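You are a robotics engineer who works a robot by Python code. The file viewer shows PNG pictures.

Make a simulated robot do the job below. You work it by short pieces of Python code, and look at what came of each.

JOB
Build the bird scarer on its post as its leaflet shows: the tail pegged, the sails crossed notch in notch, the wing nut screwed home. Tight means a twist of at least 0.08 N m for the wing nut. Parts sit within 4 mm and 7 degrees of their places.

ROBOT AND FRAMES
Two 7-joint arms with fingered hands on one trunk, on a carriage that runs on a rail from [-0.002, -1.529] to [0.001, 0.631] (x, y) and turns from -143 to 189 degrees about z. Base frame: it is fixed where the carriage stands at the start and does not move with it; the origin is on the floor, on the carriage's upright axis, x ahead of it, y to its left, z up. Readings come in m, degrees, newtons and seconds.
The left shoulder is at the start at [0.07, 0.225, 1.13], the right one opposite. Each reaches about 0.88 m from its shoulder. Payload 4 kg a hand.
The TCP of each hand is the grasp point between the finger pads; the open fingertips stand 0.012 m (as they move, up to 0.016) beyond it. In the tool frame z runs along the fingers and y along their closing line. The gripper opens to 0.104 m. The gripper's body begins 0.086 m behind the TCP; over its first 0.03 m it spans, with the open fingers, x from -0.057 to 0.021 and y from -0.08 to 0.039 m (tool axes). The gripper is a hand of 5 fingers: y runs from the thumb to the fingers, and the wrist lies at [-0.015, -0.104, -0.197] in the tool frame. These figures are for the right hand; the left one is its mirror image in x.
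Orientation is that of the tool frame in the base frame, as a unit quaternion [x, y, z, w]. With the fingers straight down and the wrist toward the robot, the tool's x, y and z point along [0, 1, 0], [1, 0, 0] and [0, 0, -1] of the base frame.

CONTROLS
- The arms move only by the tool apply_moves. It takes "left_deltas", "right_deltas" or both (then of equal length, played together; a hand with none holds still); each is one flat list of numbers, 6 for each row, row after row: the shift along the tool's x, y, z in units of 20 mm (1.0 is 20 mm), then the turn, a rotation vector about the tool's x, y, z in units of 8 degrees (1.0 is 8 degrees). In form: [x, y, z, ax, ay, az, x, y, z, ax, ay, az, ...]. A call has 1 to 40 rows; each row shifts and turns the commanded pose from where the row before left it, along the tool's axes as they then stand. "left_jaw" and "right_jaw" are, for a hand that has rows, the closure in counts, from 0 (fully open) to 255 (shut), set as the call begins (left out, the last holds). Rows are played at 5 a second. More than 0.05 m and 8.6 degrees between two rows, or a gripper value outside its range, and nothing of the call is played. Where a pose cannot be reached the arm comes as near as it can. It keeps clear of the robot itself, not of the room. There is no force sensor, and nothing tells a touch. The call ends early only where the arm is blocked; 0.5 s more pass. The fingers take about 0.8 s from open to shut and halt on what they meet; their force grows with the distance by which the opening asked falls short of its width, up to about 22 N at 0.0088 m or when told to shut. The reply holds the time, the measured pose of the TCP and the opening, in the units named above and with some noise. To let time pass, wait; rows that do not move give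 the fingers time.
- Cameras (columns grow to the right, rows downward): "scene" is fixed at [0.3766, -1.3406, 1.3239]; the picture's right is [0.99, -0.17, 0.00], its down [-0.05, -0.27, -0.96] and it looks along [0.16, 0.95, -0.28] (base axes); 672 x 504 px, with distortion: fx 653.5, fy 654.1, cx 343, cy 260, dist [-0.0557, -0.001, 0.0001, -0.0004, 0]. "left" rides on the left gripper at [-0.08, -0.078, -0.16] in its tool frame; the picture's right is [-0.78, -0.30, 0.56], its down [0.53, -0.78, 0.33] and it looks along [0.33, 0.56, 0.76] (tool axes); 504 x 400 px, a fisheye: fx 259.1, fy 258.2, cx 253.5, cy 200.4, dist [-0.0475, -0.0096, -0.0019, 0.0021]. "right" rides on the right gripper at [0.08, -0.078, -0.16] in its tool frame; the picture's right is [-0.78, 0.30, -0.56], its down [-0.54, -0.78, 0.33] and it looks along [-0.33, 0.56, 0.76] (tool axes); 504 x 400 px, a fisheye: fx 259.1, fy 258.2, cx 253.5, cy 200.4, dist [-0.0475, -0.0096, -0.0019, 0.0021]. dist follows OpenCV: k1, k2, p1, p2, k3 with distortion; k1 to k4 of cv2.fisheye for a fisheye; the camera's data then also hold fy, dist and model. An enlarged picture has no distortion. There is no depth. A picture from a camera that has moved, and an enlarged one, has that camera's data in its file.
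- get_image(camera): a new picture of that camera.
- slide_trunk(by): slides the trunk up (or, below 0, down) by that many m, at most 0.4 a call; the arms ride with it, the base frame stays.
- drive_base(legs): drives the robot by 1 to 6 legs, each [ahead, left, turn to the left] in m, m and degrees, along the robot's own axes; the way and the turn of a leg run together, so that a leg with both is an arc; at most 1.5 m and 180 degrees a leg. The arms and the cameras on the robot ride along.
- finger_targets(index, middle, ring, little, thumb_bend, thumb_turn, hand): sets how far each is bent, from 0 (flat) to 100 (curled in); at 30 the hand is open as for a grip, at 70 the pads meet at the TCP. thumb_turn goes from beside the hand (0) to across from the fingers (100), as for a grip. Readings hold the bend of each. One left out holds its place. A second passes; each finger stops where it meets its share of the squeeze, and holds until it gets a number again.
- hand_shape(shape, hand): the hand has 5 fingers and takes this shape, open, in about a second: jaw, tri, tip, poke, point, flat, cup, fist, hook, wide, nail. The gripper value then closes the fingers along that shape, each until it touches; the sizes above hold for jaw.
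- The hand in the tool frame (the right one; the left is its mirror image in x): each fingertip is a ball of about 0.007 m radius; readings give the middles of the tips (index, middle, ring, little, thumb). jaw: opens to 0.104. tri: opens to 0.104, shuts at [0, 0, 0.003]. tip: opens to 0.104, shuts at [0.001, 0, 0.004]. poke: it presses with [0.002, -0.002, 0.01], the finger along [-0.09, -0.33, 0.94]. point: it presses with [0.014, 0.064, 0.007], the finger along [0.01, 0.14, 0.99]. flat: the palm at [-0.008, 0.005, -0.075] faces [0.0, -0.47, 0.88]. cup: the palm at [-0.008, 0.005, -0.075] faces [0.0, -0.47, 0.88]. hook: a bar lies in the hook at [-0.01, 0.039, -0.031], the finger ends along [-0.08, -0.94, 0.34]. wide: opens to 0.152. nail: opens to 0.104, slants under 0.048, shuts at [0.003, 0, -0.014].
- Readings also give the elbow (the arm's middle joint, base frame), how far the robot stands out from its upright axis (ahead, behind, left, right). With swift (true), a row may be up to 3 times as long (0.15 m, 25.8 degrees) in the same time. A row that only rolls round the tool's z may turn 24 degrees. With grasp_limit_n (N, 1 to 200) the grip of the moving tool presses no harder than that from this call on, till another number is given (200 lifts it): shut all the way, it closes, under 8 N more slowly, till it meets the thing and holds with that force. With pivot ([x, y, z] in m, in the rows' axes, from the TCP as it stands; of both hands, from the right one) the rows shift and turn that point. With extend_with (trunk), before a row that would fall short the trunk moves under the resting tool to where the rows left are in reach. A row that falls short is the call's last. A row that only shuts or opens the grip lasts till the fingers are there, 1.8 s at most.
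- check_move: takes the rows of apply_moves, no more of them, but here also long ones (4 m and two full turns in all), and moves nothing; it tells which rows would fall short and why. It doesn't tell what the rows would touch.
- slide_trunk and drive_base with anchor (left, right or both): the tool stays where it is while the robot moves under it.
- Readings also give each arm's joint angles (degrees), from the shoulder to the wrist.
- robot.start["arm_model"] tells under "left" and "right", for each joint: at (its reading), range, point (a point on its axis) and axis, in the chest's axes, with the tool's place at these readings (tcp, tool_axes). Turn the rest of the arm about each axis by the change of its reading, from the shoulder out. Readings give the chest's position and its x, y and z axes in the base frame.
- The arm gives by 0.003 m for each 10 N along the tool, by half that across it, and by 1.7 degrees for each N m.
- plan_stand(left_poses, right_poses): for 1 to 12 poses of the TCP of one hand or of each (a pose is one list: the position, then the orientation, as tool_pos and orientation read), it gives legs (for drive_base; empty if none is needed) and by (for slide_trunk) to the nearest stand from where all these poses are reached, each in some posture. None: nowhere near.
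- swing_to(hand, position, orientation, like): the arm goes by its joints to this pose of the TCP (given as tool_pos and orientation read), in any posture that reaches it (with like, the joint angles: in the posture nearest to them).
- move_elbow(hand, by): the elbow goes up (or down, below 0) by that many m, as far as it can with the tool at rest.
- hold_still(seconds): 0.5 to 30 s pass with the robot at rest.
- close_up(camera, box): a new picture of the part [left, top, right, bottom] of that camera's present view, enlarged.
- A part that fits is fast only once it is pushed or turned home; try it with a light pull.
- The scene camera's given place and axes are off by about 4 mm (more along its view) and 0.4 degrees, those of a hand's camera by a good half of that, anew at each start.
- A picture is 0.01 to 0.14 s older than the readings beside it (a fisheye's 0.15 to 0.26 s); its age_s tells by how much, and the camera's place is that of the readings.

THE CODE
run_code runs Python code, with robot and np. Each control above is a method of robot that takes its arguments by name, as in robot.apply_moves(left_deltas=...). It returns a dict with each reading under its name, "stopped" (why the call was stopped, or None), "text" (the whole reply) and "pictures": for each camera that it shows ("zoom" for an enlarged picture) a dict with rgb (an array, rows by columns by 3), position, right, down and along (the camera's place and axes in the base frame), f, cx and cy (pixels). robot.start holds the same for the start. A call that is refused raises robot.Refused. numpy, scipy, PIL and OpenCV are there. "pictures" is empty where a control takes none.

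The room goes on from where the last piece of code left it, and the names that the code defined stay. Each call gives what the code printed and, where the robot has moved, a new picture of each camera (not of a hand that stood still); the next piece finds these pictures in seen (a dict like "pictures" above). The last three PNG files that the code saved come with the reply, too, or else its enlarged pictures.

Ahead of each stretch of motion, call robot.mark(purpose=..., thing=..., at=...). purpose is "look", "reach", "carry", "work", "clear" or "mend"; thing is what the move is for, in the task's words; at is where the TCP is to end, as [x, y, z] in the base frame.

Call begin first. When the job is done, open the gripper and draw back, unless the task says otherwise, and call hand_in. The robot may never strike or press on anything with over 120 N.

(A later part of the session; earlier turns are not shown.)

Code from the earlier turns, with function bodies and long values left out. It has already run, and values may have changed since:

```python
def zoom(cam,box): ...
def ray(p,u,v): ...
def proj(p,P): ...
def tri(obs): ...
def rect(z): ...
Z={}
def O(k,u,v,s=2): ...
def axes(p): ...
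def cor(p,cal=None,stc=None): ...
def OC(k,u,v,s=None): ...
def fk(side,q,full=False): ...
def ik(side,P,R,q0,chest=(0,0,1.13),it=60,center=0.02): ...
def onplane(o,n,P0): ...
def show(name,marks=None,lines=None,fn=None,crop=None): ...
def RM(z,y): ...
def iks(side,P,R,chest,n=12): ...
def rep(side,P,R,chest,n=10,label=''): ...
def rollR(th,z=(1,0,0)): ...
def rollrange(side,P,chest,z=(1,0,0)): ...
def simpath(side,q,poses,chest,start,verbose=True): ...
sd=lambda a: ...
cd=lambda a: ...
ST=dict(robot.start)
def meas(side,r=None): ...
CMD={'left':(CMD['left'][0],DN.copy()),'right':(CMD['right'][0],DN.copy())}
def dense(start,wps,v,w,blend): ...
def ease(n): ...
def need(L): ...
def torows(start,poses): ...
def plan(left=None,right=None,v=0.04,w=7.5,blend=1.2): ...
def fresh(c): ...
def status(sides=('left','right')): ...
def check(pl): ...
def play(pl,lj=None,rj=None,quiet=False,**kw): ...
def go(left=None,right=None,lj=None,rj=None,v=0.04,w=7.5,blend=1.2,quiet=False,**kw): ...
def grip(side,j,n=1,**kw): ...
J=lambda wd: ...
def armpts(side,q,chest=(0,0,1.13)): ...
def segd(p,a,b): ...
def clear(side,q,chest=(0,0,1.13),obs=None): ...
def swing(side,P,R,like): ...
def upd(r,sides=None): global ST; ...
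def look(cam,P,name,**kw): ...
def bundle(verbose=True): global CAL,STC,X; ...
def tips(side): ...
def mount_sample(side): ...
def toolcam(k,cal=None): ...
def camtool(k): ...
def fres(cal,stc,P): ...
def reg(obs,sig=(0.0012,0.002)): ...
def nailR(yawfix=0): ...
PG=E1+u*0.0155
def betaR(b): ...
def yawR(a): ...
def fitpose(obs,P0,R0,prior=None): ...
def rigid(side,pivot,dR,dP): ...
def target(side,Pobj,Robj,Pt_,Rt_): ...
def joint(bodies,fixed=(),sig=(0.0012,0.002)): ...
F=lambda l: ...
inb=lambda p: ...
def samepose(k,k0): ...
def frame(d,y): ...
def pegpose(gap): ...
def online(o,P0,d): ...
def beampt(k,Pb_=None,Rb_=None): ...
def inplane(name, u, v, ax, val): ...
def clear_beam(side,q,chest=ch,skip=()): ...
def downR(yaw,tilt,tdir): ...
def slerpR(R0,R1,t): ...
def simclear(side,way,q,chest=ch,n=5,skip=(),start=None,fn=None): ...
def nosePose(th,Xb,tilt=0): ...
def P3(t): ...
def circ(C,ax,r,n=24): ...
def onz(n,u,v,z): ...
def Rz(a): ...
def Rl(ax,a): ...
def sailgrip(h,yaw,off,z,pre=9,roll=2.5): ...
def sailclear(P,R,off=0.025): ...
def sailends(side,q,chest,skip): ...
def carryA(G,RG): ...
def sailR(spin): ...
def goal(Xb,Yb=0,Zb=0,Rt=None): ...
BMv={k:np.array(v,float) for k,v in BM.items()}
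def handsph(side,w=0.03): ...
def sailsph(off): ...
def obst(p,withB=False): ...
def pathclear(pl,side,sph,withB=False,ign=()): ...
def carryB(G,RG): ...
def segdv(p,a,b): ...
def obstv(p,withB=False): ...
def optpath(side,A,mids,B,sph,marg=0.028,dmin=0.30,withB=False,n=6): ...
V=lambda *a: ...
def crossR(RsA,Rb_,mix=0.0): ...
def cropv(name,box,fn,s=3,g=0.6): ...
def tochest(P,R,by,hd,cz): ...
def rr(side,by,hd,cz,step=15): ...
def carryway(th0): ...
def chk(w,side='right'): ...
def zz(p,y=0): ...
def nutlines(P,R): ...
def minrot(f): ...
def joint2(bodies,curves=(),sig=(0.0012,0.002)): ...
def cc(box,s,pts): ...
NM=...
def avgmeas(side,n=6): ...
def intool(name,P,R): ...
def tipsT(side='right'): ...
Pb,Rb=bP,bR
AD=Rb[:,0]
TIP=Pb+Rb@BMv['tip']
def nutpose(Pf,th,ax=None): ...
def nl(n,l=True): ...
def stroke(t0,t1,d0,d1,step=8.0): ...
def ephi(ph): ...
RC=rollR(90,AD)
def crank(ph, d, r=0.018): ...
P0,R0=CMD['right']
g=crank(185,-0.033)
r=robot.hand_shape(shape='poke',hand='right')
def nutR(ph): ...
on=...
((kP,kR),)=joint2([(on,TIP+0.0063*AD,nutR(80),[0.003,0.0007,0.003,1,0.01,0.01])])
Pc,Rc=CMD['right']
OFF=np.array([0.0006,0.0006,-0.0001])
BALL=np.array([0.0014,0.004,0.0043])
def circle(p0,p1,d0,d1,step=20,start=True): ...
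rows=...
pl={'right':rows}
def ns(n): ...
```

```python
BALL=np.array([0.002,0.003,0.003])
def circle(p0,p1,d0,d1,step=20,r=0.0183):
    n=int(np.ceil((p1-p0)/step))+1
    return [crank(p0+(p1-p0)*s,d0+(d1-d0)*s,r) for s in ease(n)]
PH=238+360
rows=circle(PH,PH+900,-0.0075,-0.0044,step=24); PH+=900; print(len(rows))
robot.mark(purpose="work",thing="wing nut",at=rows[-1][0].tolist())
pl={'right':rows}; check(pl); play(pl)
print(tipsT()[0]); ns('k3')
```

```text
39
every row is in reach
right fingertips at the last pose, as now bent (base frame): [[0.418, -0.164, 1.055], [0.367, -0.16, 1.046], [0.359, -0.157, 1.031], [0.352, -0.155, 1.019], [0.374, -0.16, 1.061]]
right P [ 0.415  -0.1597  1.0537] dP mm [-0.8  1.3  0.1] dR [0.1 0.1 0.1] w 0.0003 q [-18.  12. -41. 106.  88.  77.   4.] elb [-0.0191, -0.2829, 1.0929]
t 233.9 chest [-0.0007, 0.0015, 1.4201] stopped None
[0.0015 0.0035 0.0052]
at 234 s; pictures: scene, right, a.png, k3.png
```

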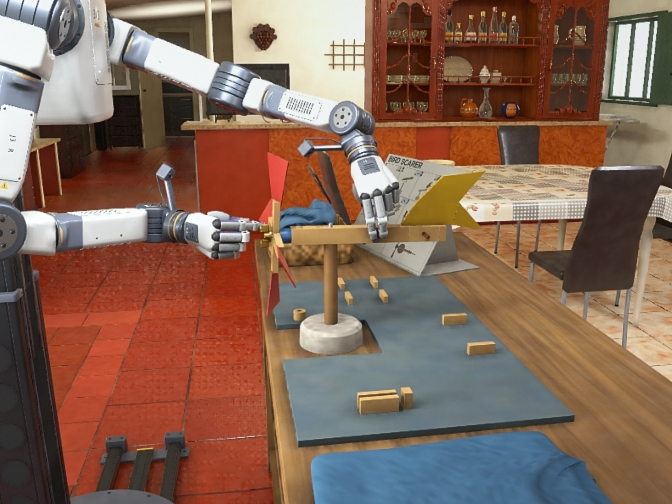

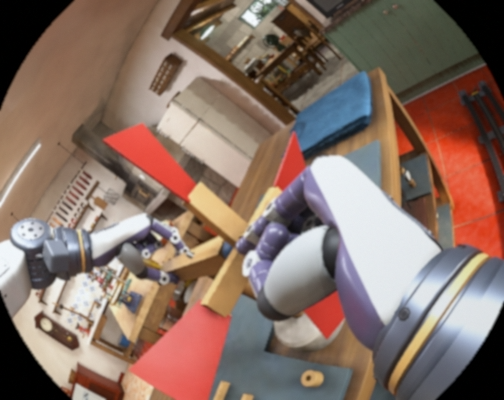

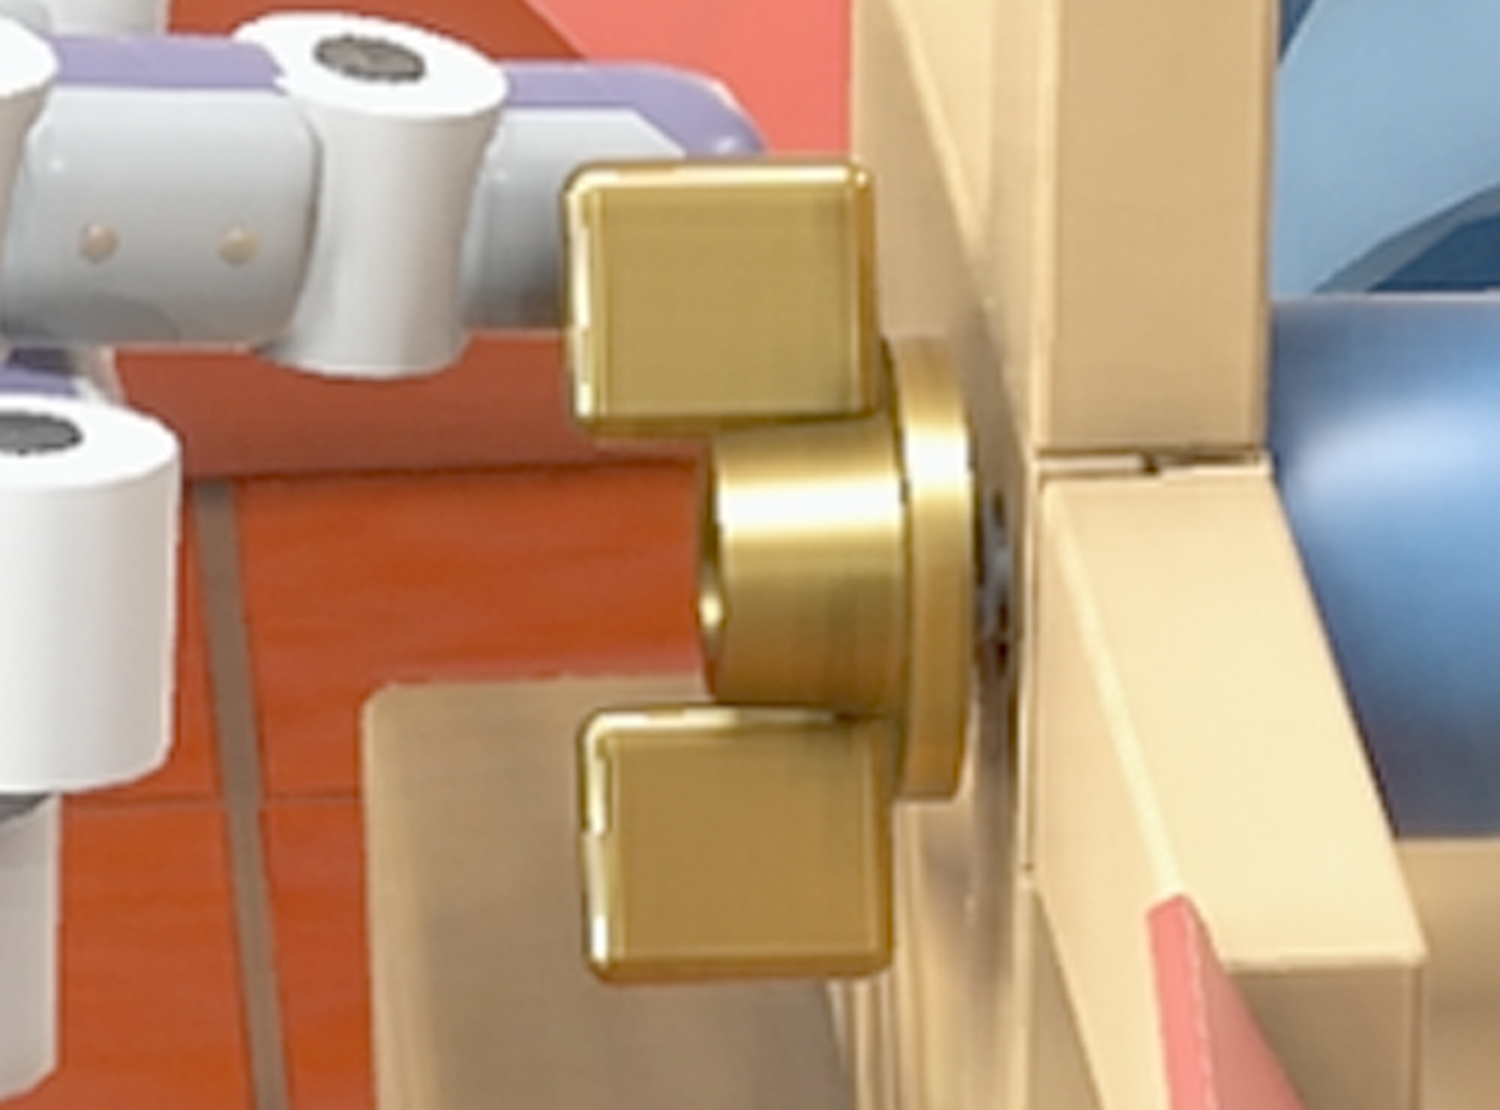

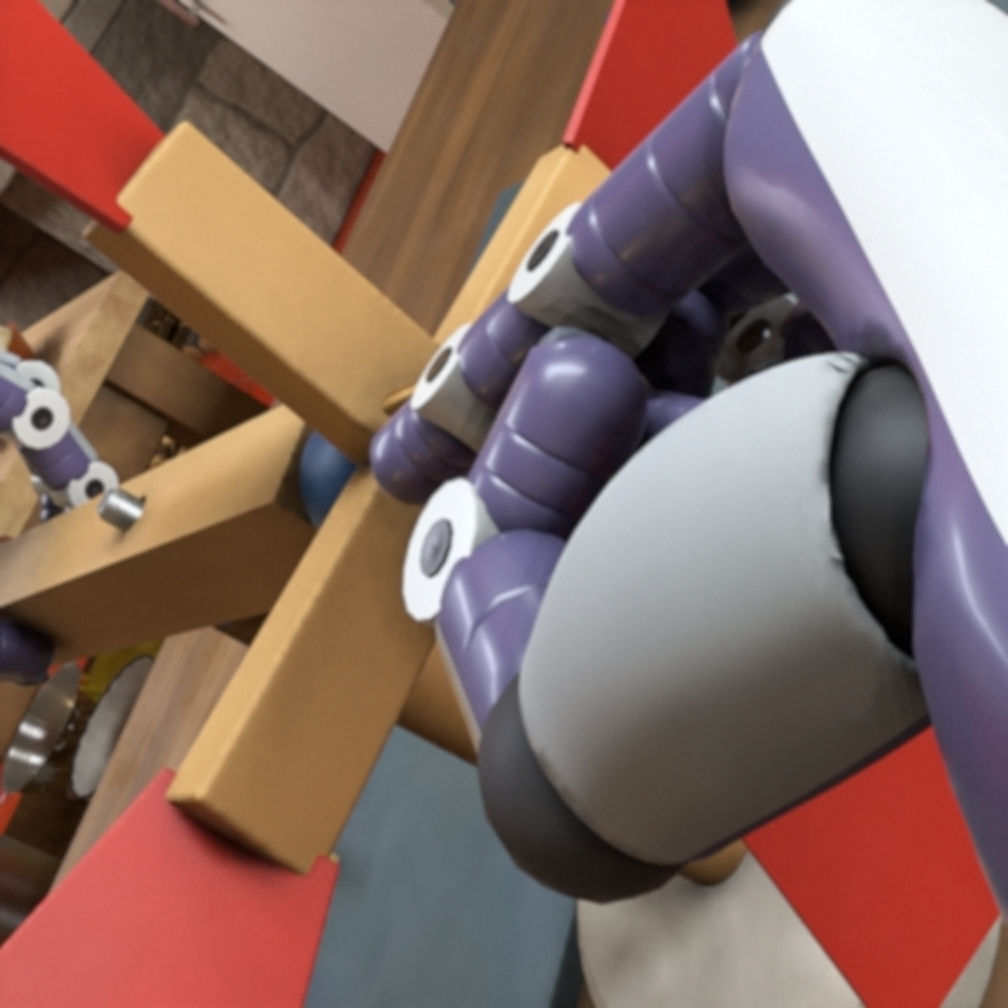

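```python
look('scene',(0.72,-0.165,1.03),'k3t',mag=5)
look('scene',(0.50,-0.17,0.95),'k3p',mag=3)
look('left',Pb+Rb@np.array([-0.06,0,0]),'k3l',mag=2.5)
print(ST['left_gripper_width'],tipsT('left'))
```

```text
0.0173 [[-0.0085  0.0136  0.0038]
 [ 0.0093  0.0139  0.0043]
 [ 0.0244 -0.0042 -0.0645]
 [ 0.0364 -0.0052 -0.071 ]
 [-0.     -0.0188  0.0029]]
at 234 s; pictures: k3t.png, k3p.png, k3l.png
```

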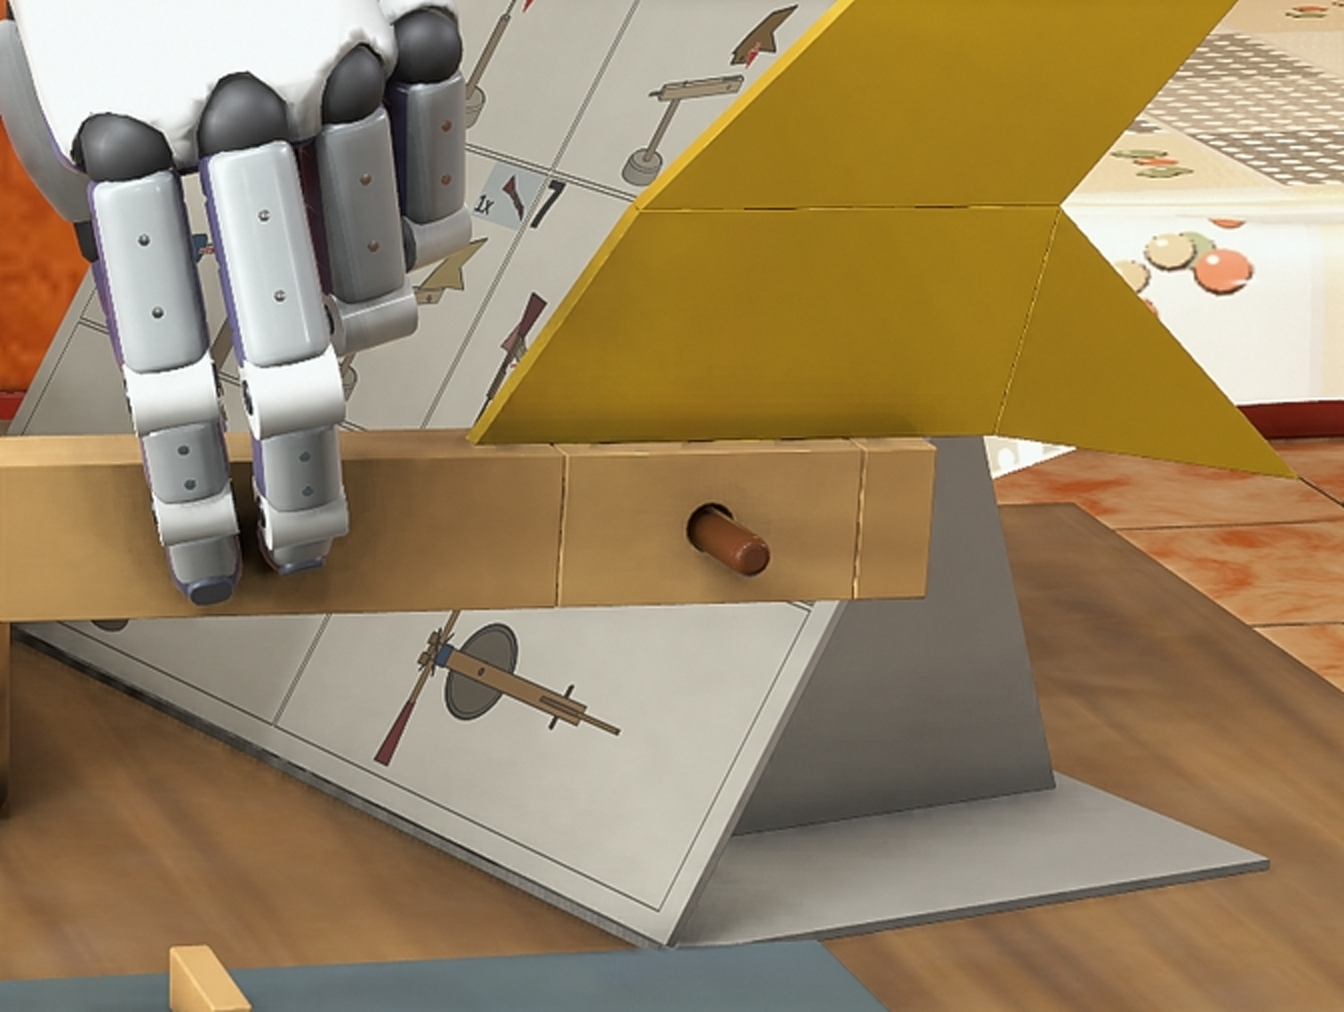

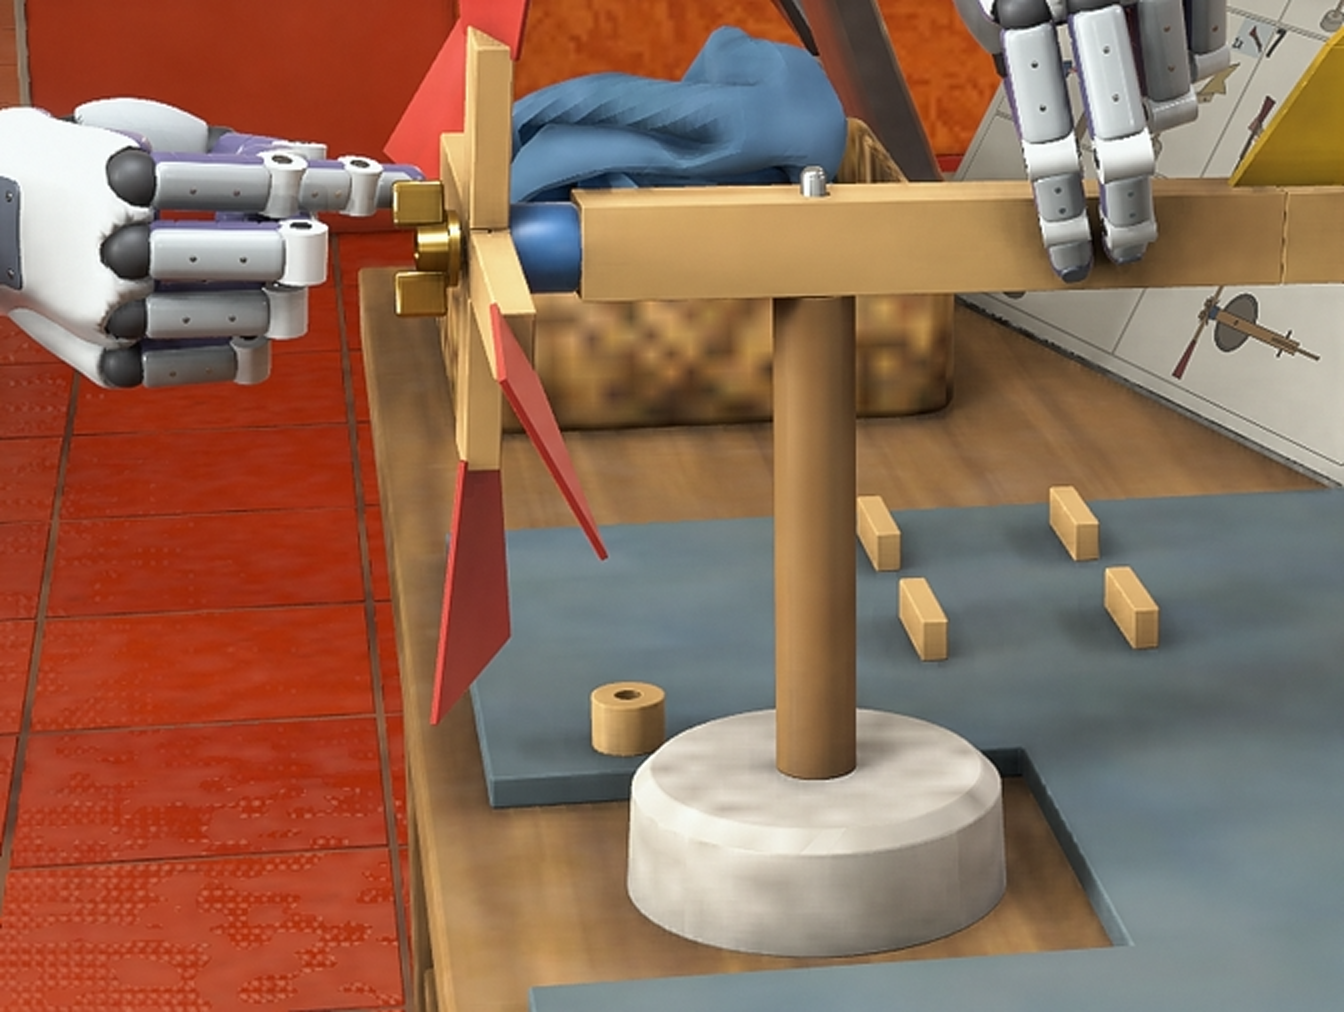

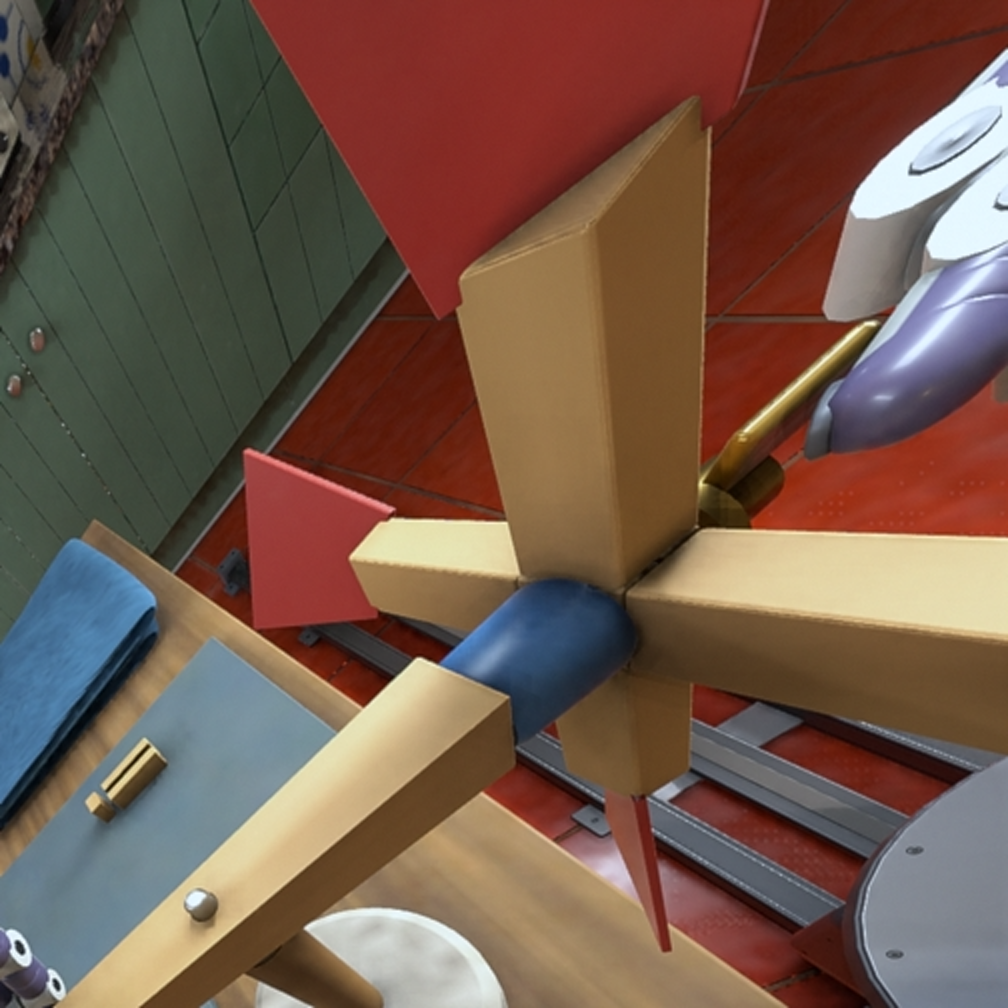

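```python
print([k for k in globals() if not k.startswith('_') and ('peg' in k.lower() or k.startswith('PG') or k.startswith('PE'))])
ob3=[('k3t',566,455,BMv['s0t']),('k3t',557,606,BMv['s0b']),('k3t',865,450,BMv['s1t']),('k3t',854,599,BMv['s1b']),('k3t',935,448,BMv['ent']),('k3t',925,597,BMv['enb']),('k3t',711,526,BMv['side']),
     ('k3p',584,206,BMv['nnt']),('k3p',584,299,BMv['nnb']),('k3l',416,658,BMv['nnt']),('k3l',510,696,BMv['nft']),('k3l',514,759,BMv['nfb'])]
((bP,bR),)=joint2([(ob3,Pb,Rb,[0.001]*3+[0.03]*3)])
print('tip',bP+bR@BMv['tip'],'was',TIP)
cropv('m1t',(640,470,820,620),'a.png',s=5); cropv('k3t',(640,470,820,620),'b.png',s=5)
for nm,P_,R_ in (('m1t',Pb,Rb),('k3t',bP,bR)):
    print(nm,[((proj(cor(Z[nm]),P_+R_@np.array([0.18,-y,-0.0005]))[0]+.5)*2-.5).round(1) for y in (0.012,0.027,0.03,0.033,0.036)])
```

```text
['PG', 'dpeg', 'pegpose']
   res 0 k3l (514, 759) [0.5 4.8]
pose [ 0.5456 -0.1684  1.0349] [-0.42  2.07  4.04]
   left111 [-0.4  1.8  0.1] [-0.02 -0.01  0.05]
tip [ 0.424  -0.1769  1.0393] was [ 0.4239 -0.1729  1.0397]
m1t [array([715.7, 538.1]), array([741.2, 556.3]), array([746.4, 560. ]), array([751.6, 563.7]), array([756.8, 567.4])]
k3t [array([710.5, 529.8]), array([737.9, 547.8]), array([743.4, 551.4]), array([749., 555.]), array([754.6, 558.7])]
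at 234 s; pictures: a.png, b.png
```

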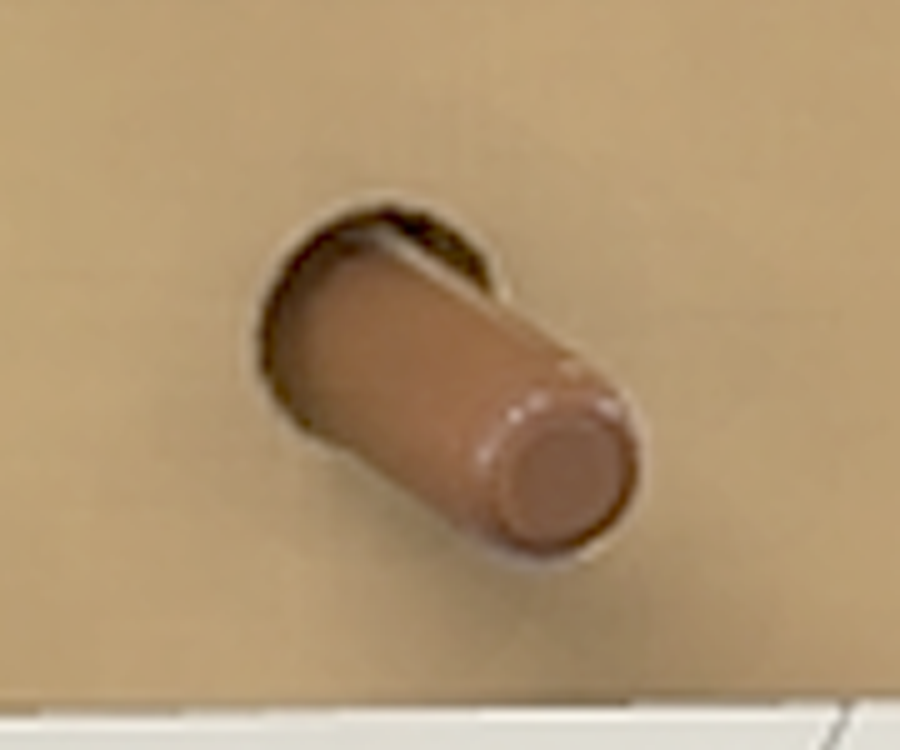

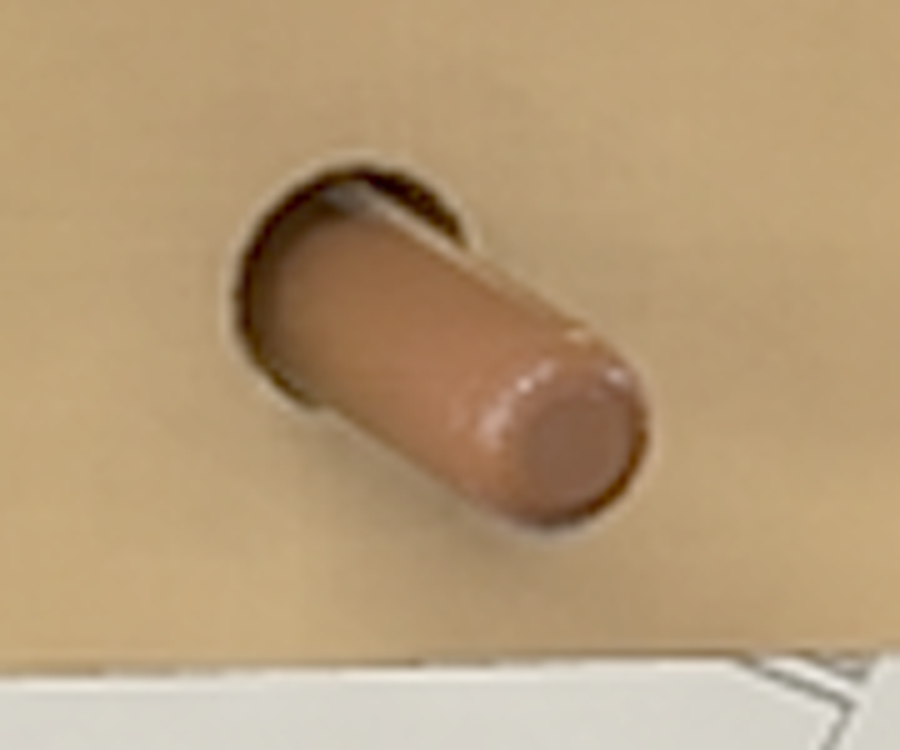

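```python
print(PG)
Pb,Rb=bP,bR; AD=Rb[:,0]; TIP=Pb+Rb@BMv['tip']+[0,0.001,0]
rows=circle(PH,PH+540,-0.0044,-0.0026,step=22); PH+=540
robot.mark(purpose="work",thing="wing nut",at=rows[-1][0].tolist())
pl={'right':rows}; check(pl); play(pl)
print(tipsT()[0],ST['left_gripper_width']); ns('k4')
look('left',TIP+0.01*AD,'k4l',mag=6)
```

```text
[ 0.4659 -0.1033  0.8332]
every row is in reach
right fingertips at the last pose, as now bent (base frame): [[0.421, -0.187, 1.024], [0.369, -0.182, 1.015], [0.36, -0.18, 0.999], [0.354, -0.178, 0.987], [0.376, -0.183, 1.029]]
right P [ 0.415  -0.1875  1.026 ] dP mm [-2.7 -3.8  3.8] dR [ 0.1 -0.5 -0.2] w 0.0003 q [-18.  14. -39. 102.  88.  76.  10.] elb [-0.0136, -0.2968, 1.0965]
t 239.5 chest [-0.0014, -0.0014, 1.4198] stopped None
[0.0022 0.0019 0.0025] 0.0173
at 240 s; pictures: scene, right, left, a.png, k4.png, k4l.png
```

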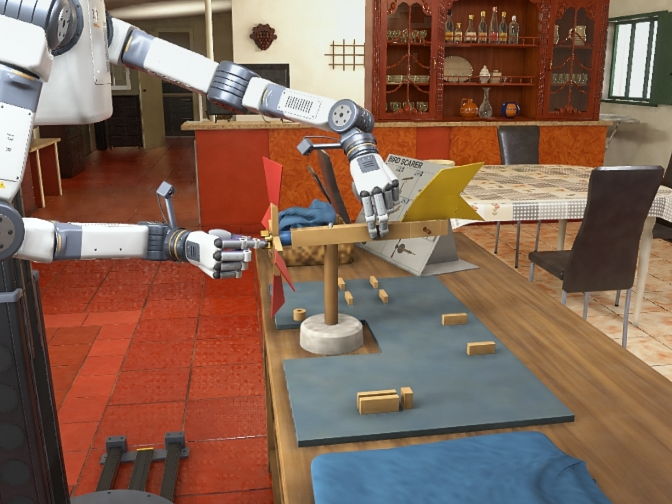

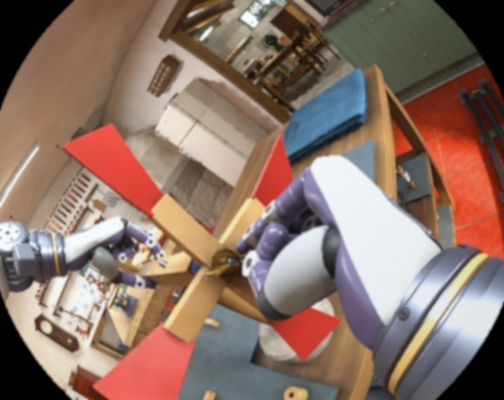

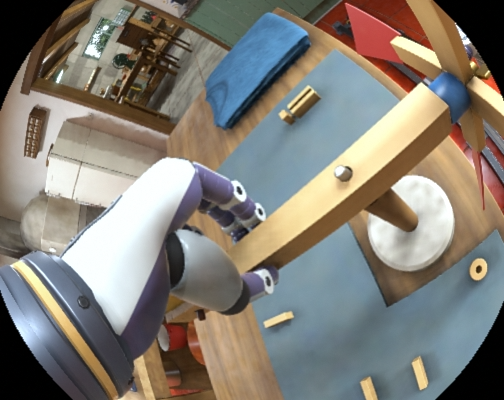

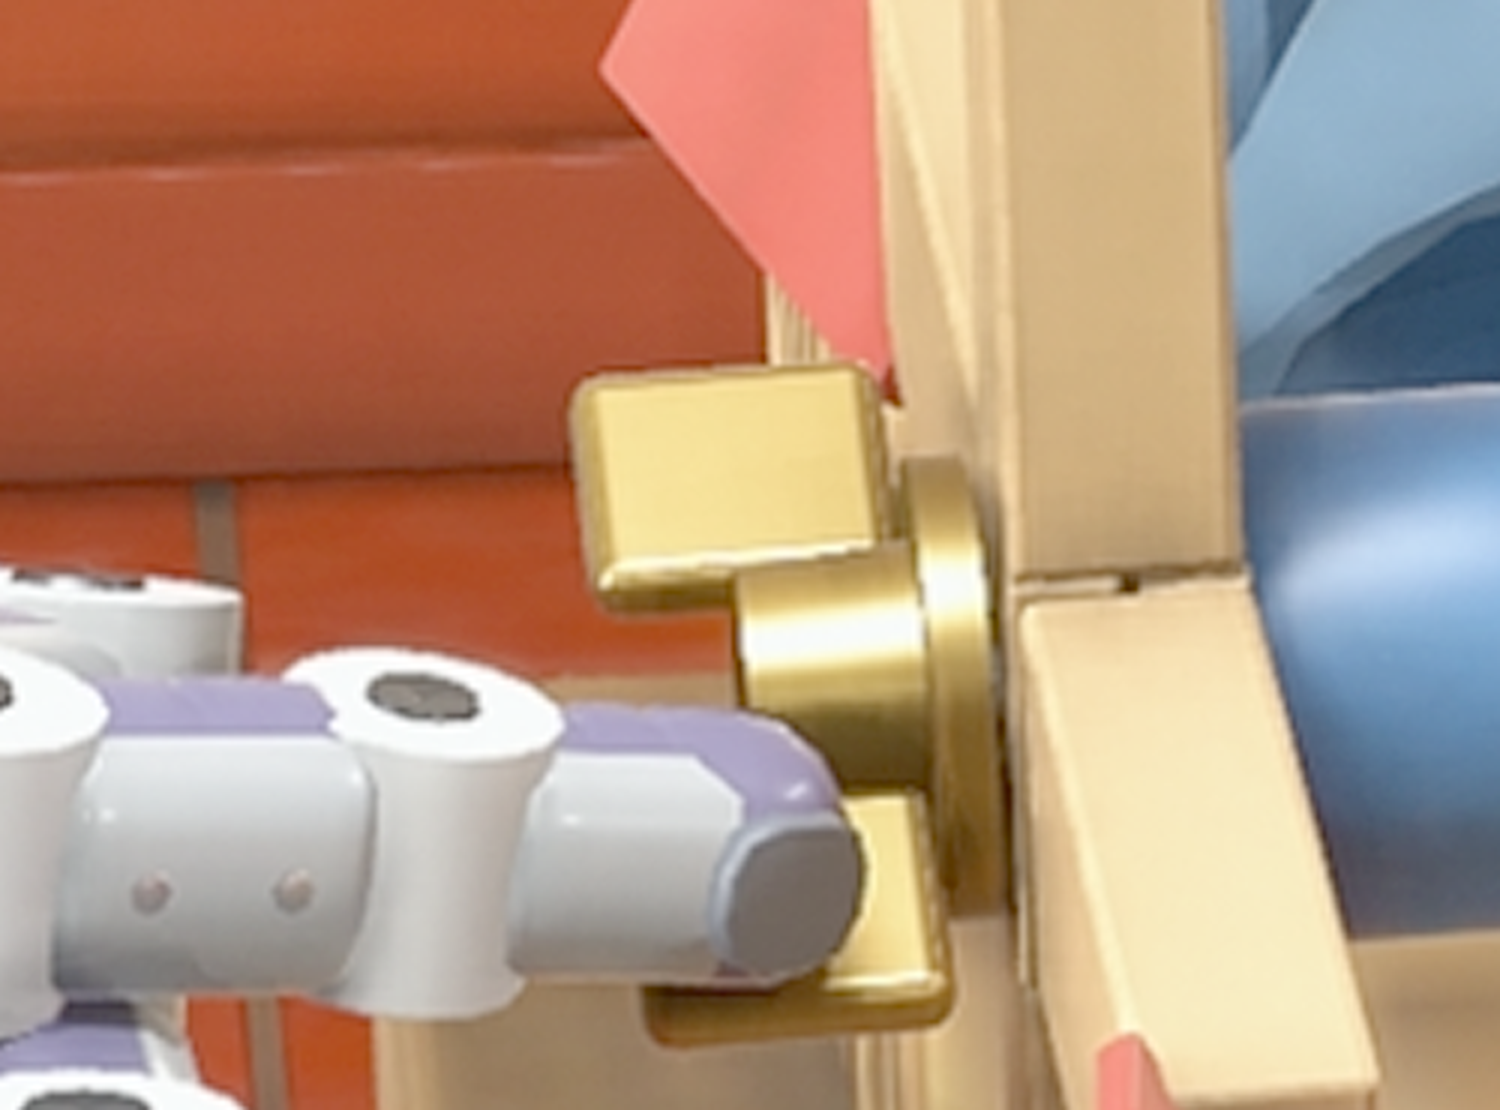

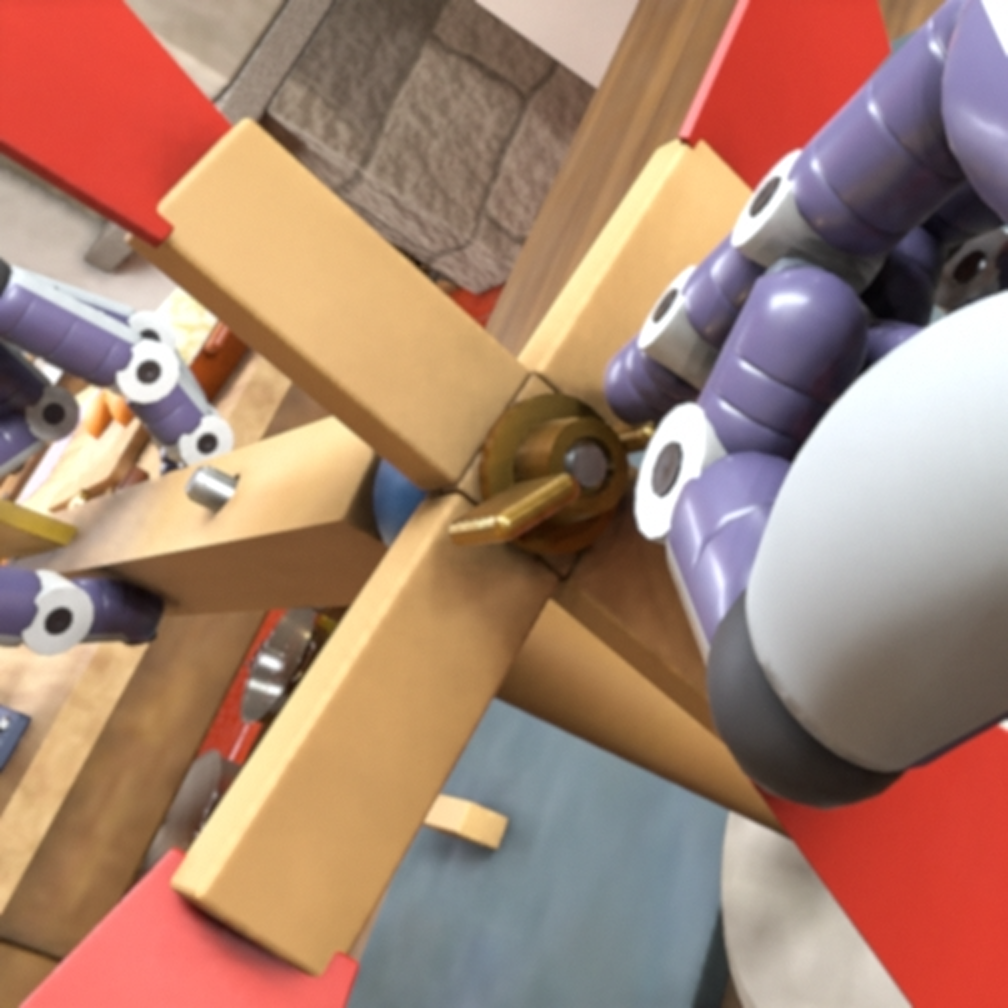

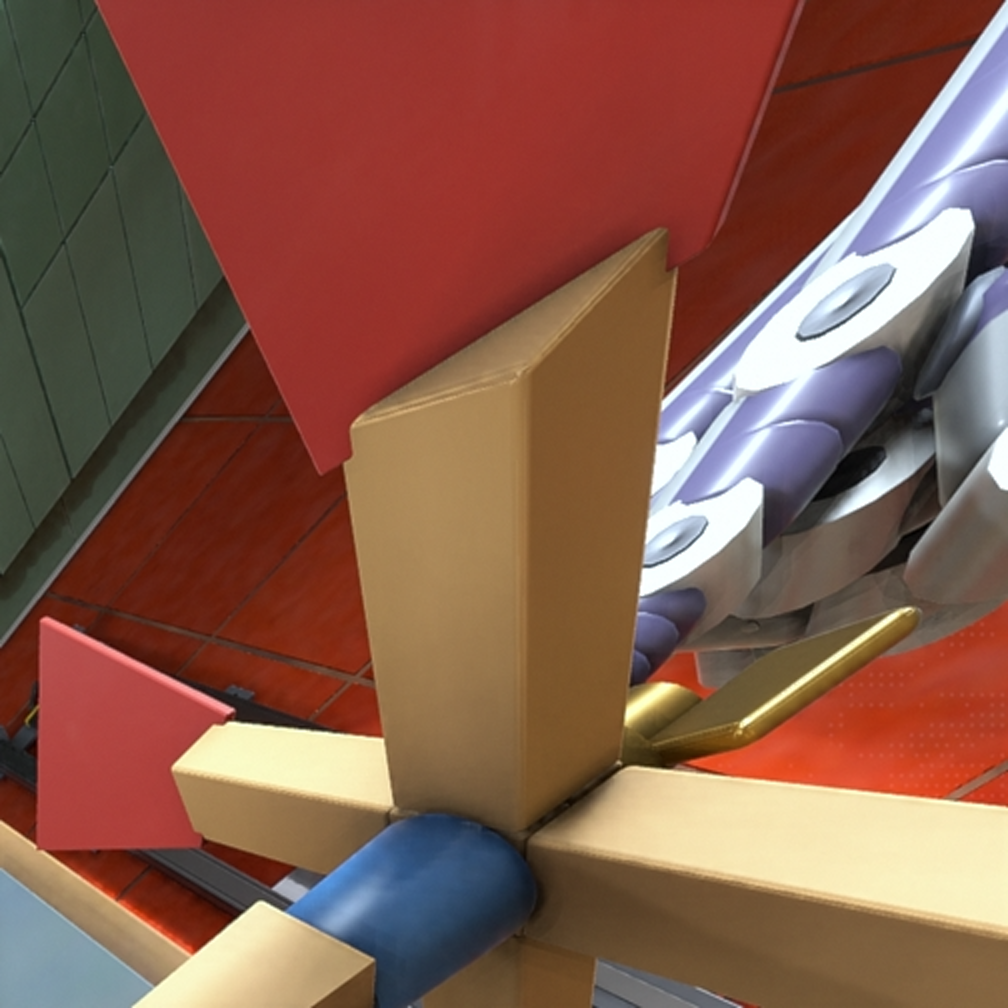

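```python
P0,R0=CMD['right']
R1=rollR(45,AD); g=(TIP-OFF-0.026*AD,R1)
robot.mark(purpose="clear",thing="wing nut",at=g[0].tolist())
up=ephi(125)
w=[(P0+0.008*up-0.003*AD,R0),(P0+0.012*up-0.016*AD,slerpR(R0,R1,0.15)),g]
pl=plan(right=w,v=0.006,w=8.2,blend=0.8); print(len(pl['right'])); check(pl); play(pl)
robot.mark(purpose="reach",thing="wing nut",at=(TIP-0.004*AD).tolist())
r=robot.hand_shape(shape='tri',hand='right'); upd(r); print(r['stopped'])
print(tipsT(),ST['left_gripper_width'],tipsT('left'))
look('scene',TIP+0.004*AD,'g1s',mag=6); look('right',TIP,'g1',mag=3)
look('scene',(0.72,-0.165,1.03),'g1t',mag=5)
```

```text
10
every row is in reach
right fingertips at the last pose, as now bent (base frame): [[0.399, -0.179, 1.043], [0.349, -0.186, 1.033], [0.342, -0.195, 1.019], [0.336, -0.203, 1.01], [0.355, -0.175, 1.044]]
right P [ 0.3968 -0.1791  1.04  ] dP mm [-0.7 -0.7 -0.4] dR [0.1 0.2 0.1] w 0.0003 q [-17.  21. -43.  93.  64.  82. -10.] elb [-0.0083, -0.3324, 1.1092]
t 242.1 chest [-0.0006, 0.0005, 1.4197] stopped None
None
[[ 0.0085  0.054   0.0033]
 [-0.0093  0.0542  0.0034]
 [-0.0256 -0.0074 -0.0554]
 [-0.0365 -0.0095 -0.0605]
 [-0.0006 -0.0561  0.002 ]] 0.0184 [[-0.0077  0.0149  0.004 ]
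 [ 0.0091  0.0147  0.0042]
 [ 0.0244 -0.0042 -0.0645]
 [ 0.0364 -0.0052 -0.071 ]
 [-0.0002 -0.0189  0.0029]]
at 243 s; pictures: scene, right, left, g1s.png, g1.png, g1t.png
```

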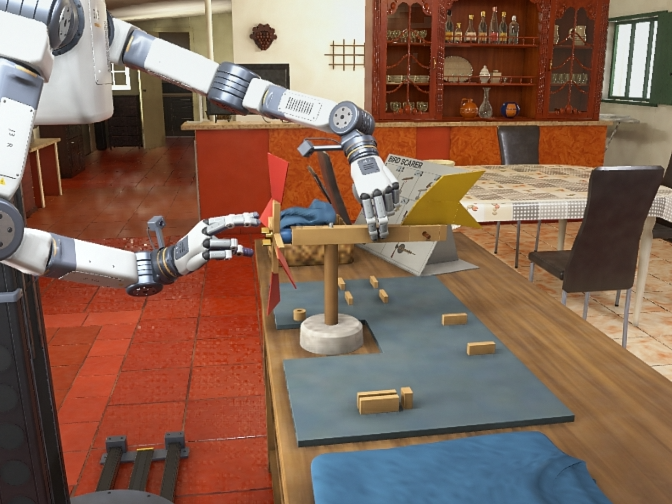

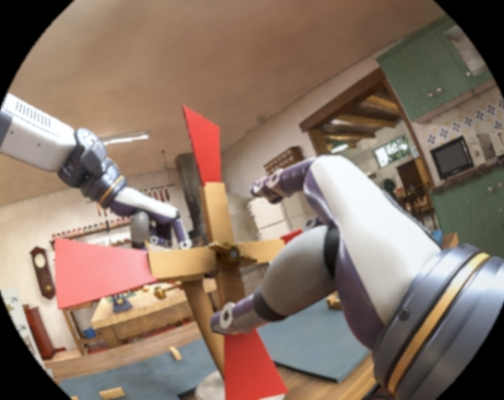

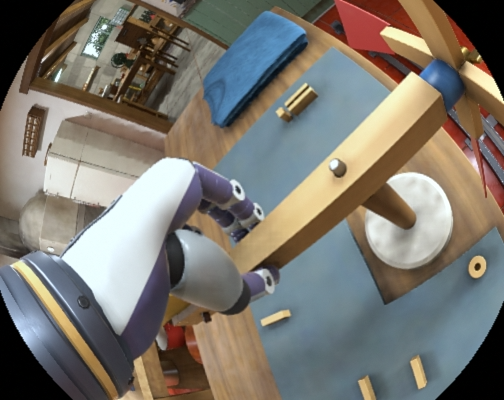

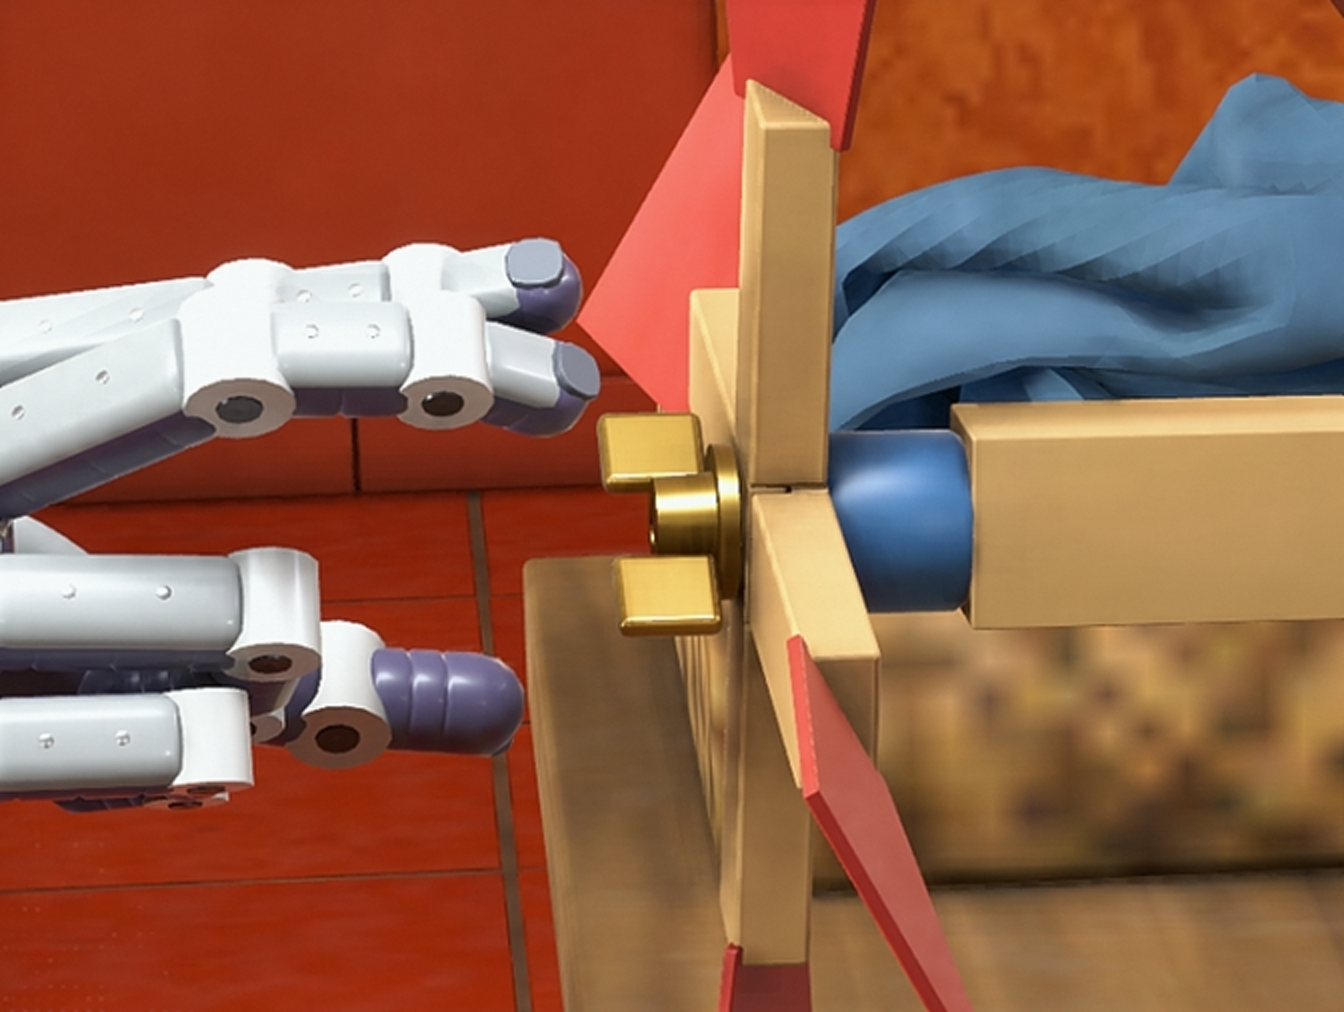

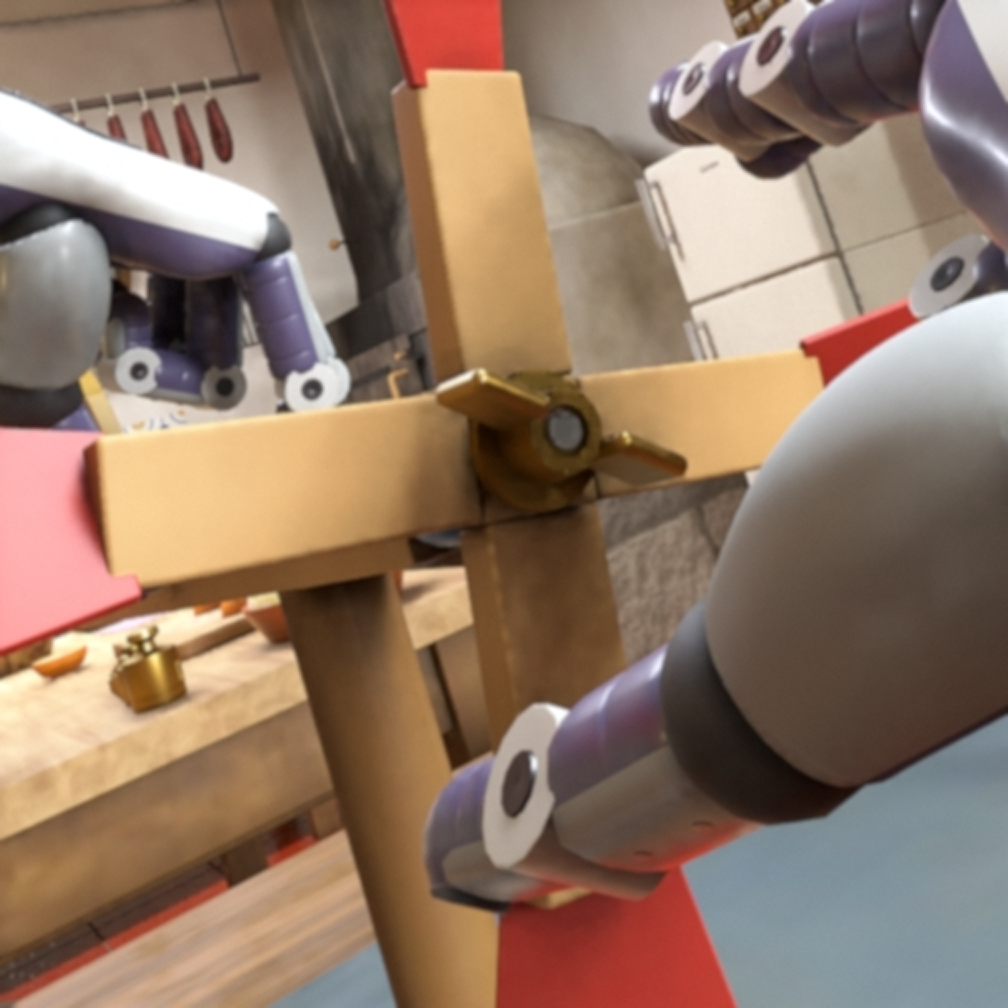

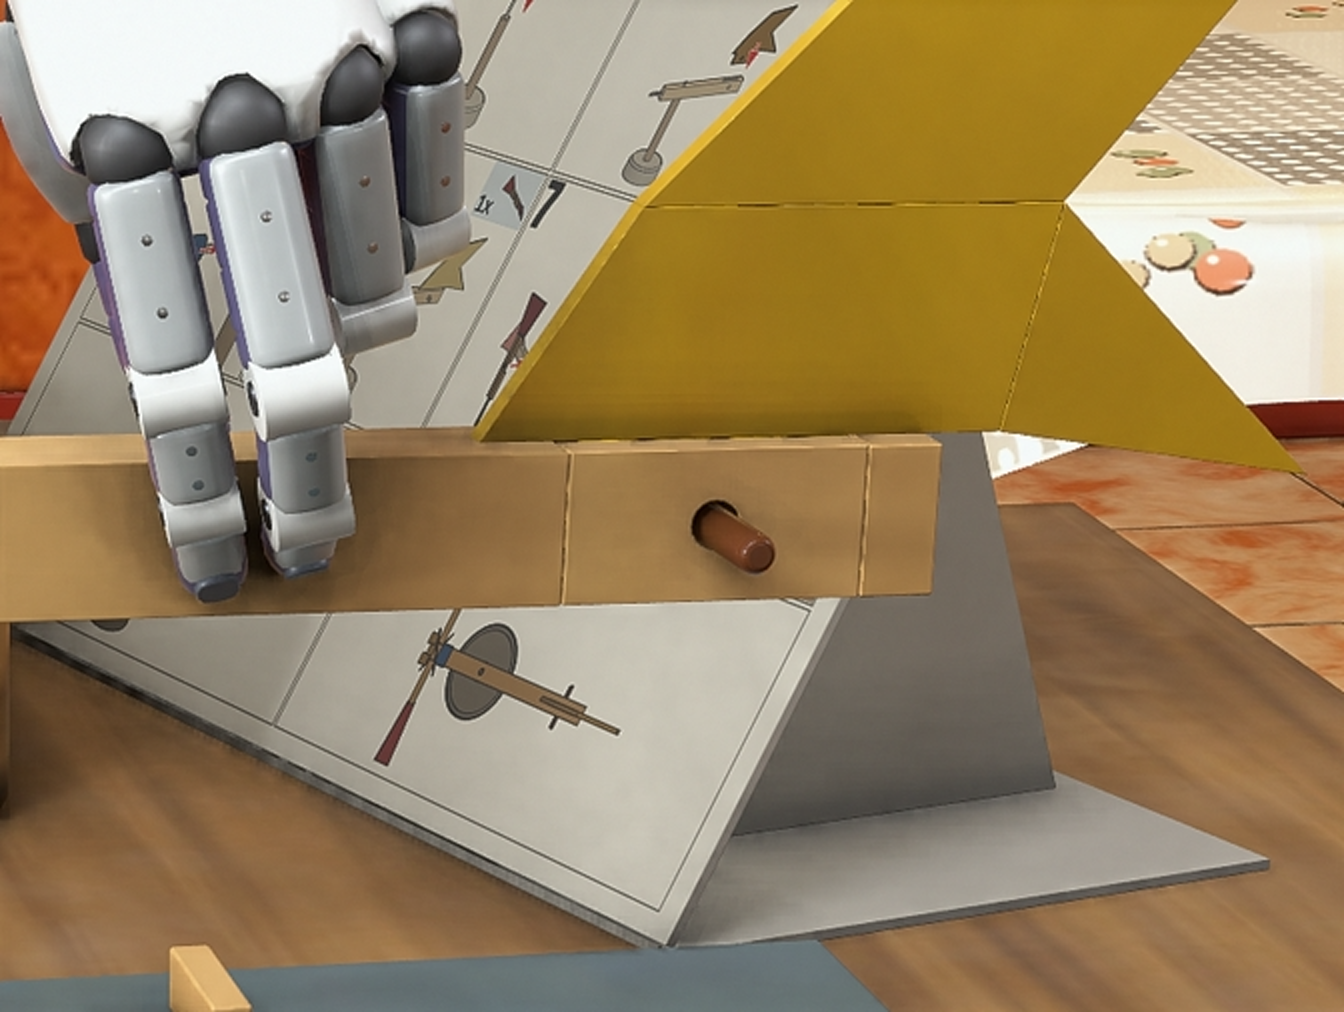

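```python
NM={'hub':(0,0,0.0130),'o1':(0.0203,0,0.0190),'i1':(0.0078,0,0.0190),'o2':(-0.0203,0,0.0190),'i2':(-0.0078,0,0.0190),'b1':(0.0207,0,0.0046),'b2':(-0.0207,0,0.0046)}
look('left',Pb+Rb@np.array([-0.06,0,0]),'g1l',mag=2.5)
cropv('g1s',(560,380,860,660),'a.png',s=4); cropv('g1',(410,330,720,560),'b.png',s=4)
```

```text
at 243 s; pictures: g1l.png, a.png, b.png
```

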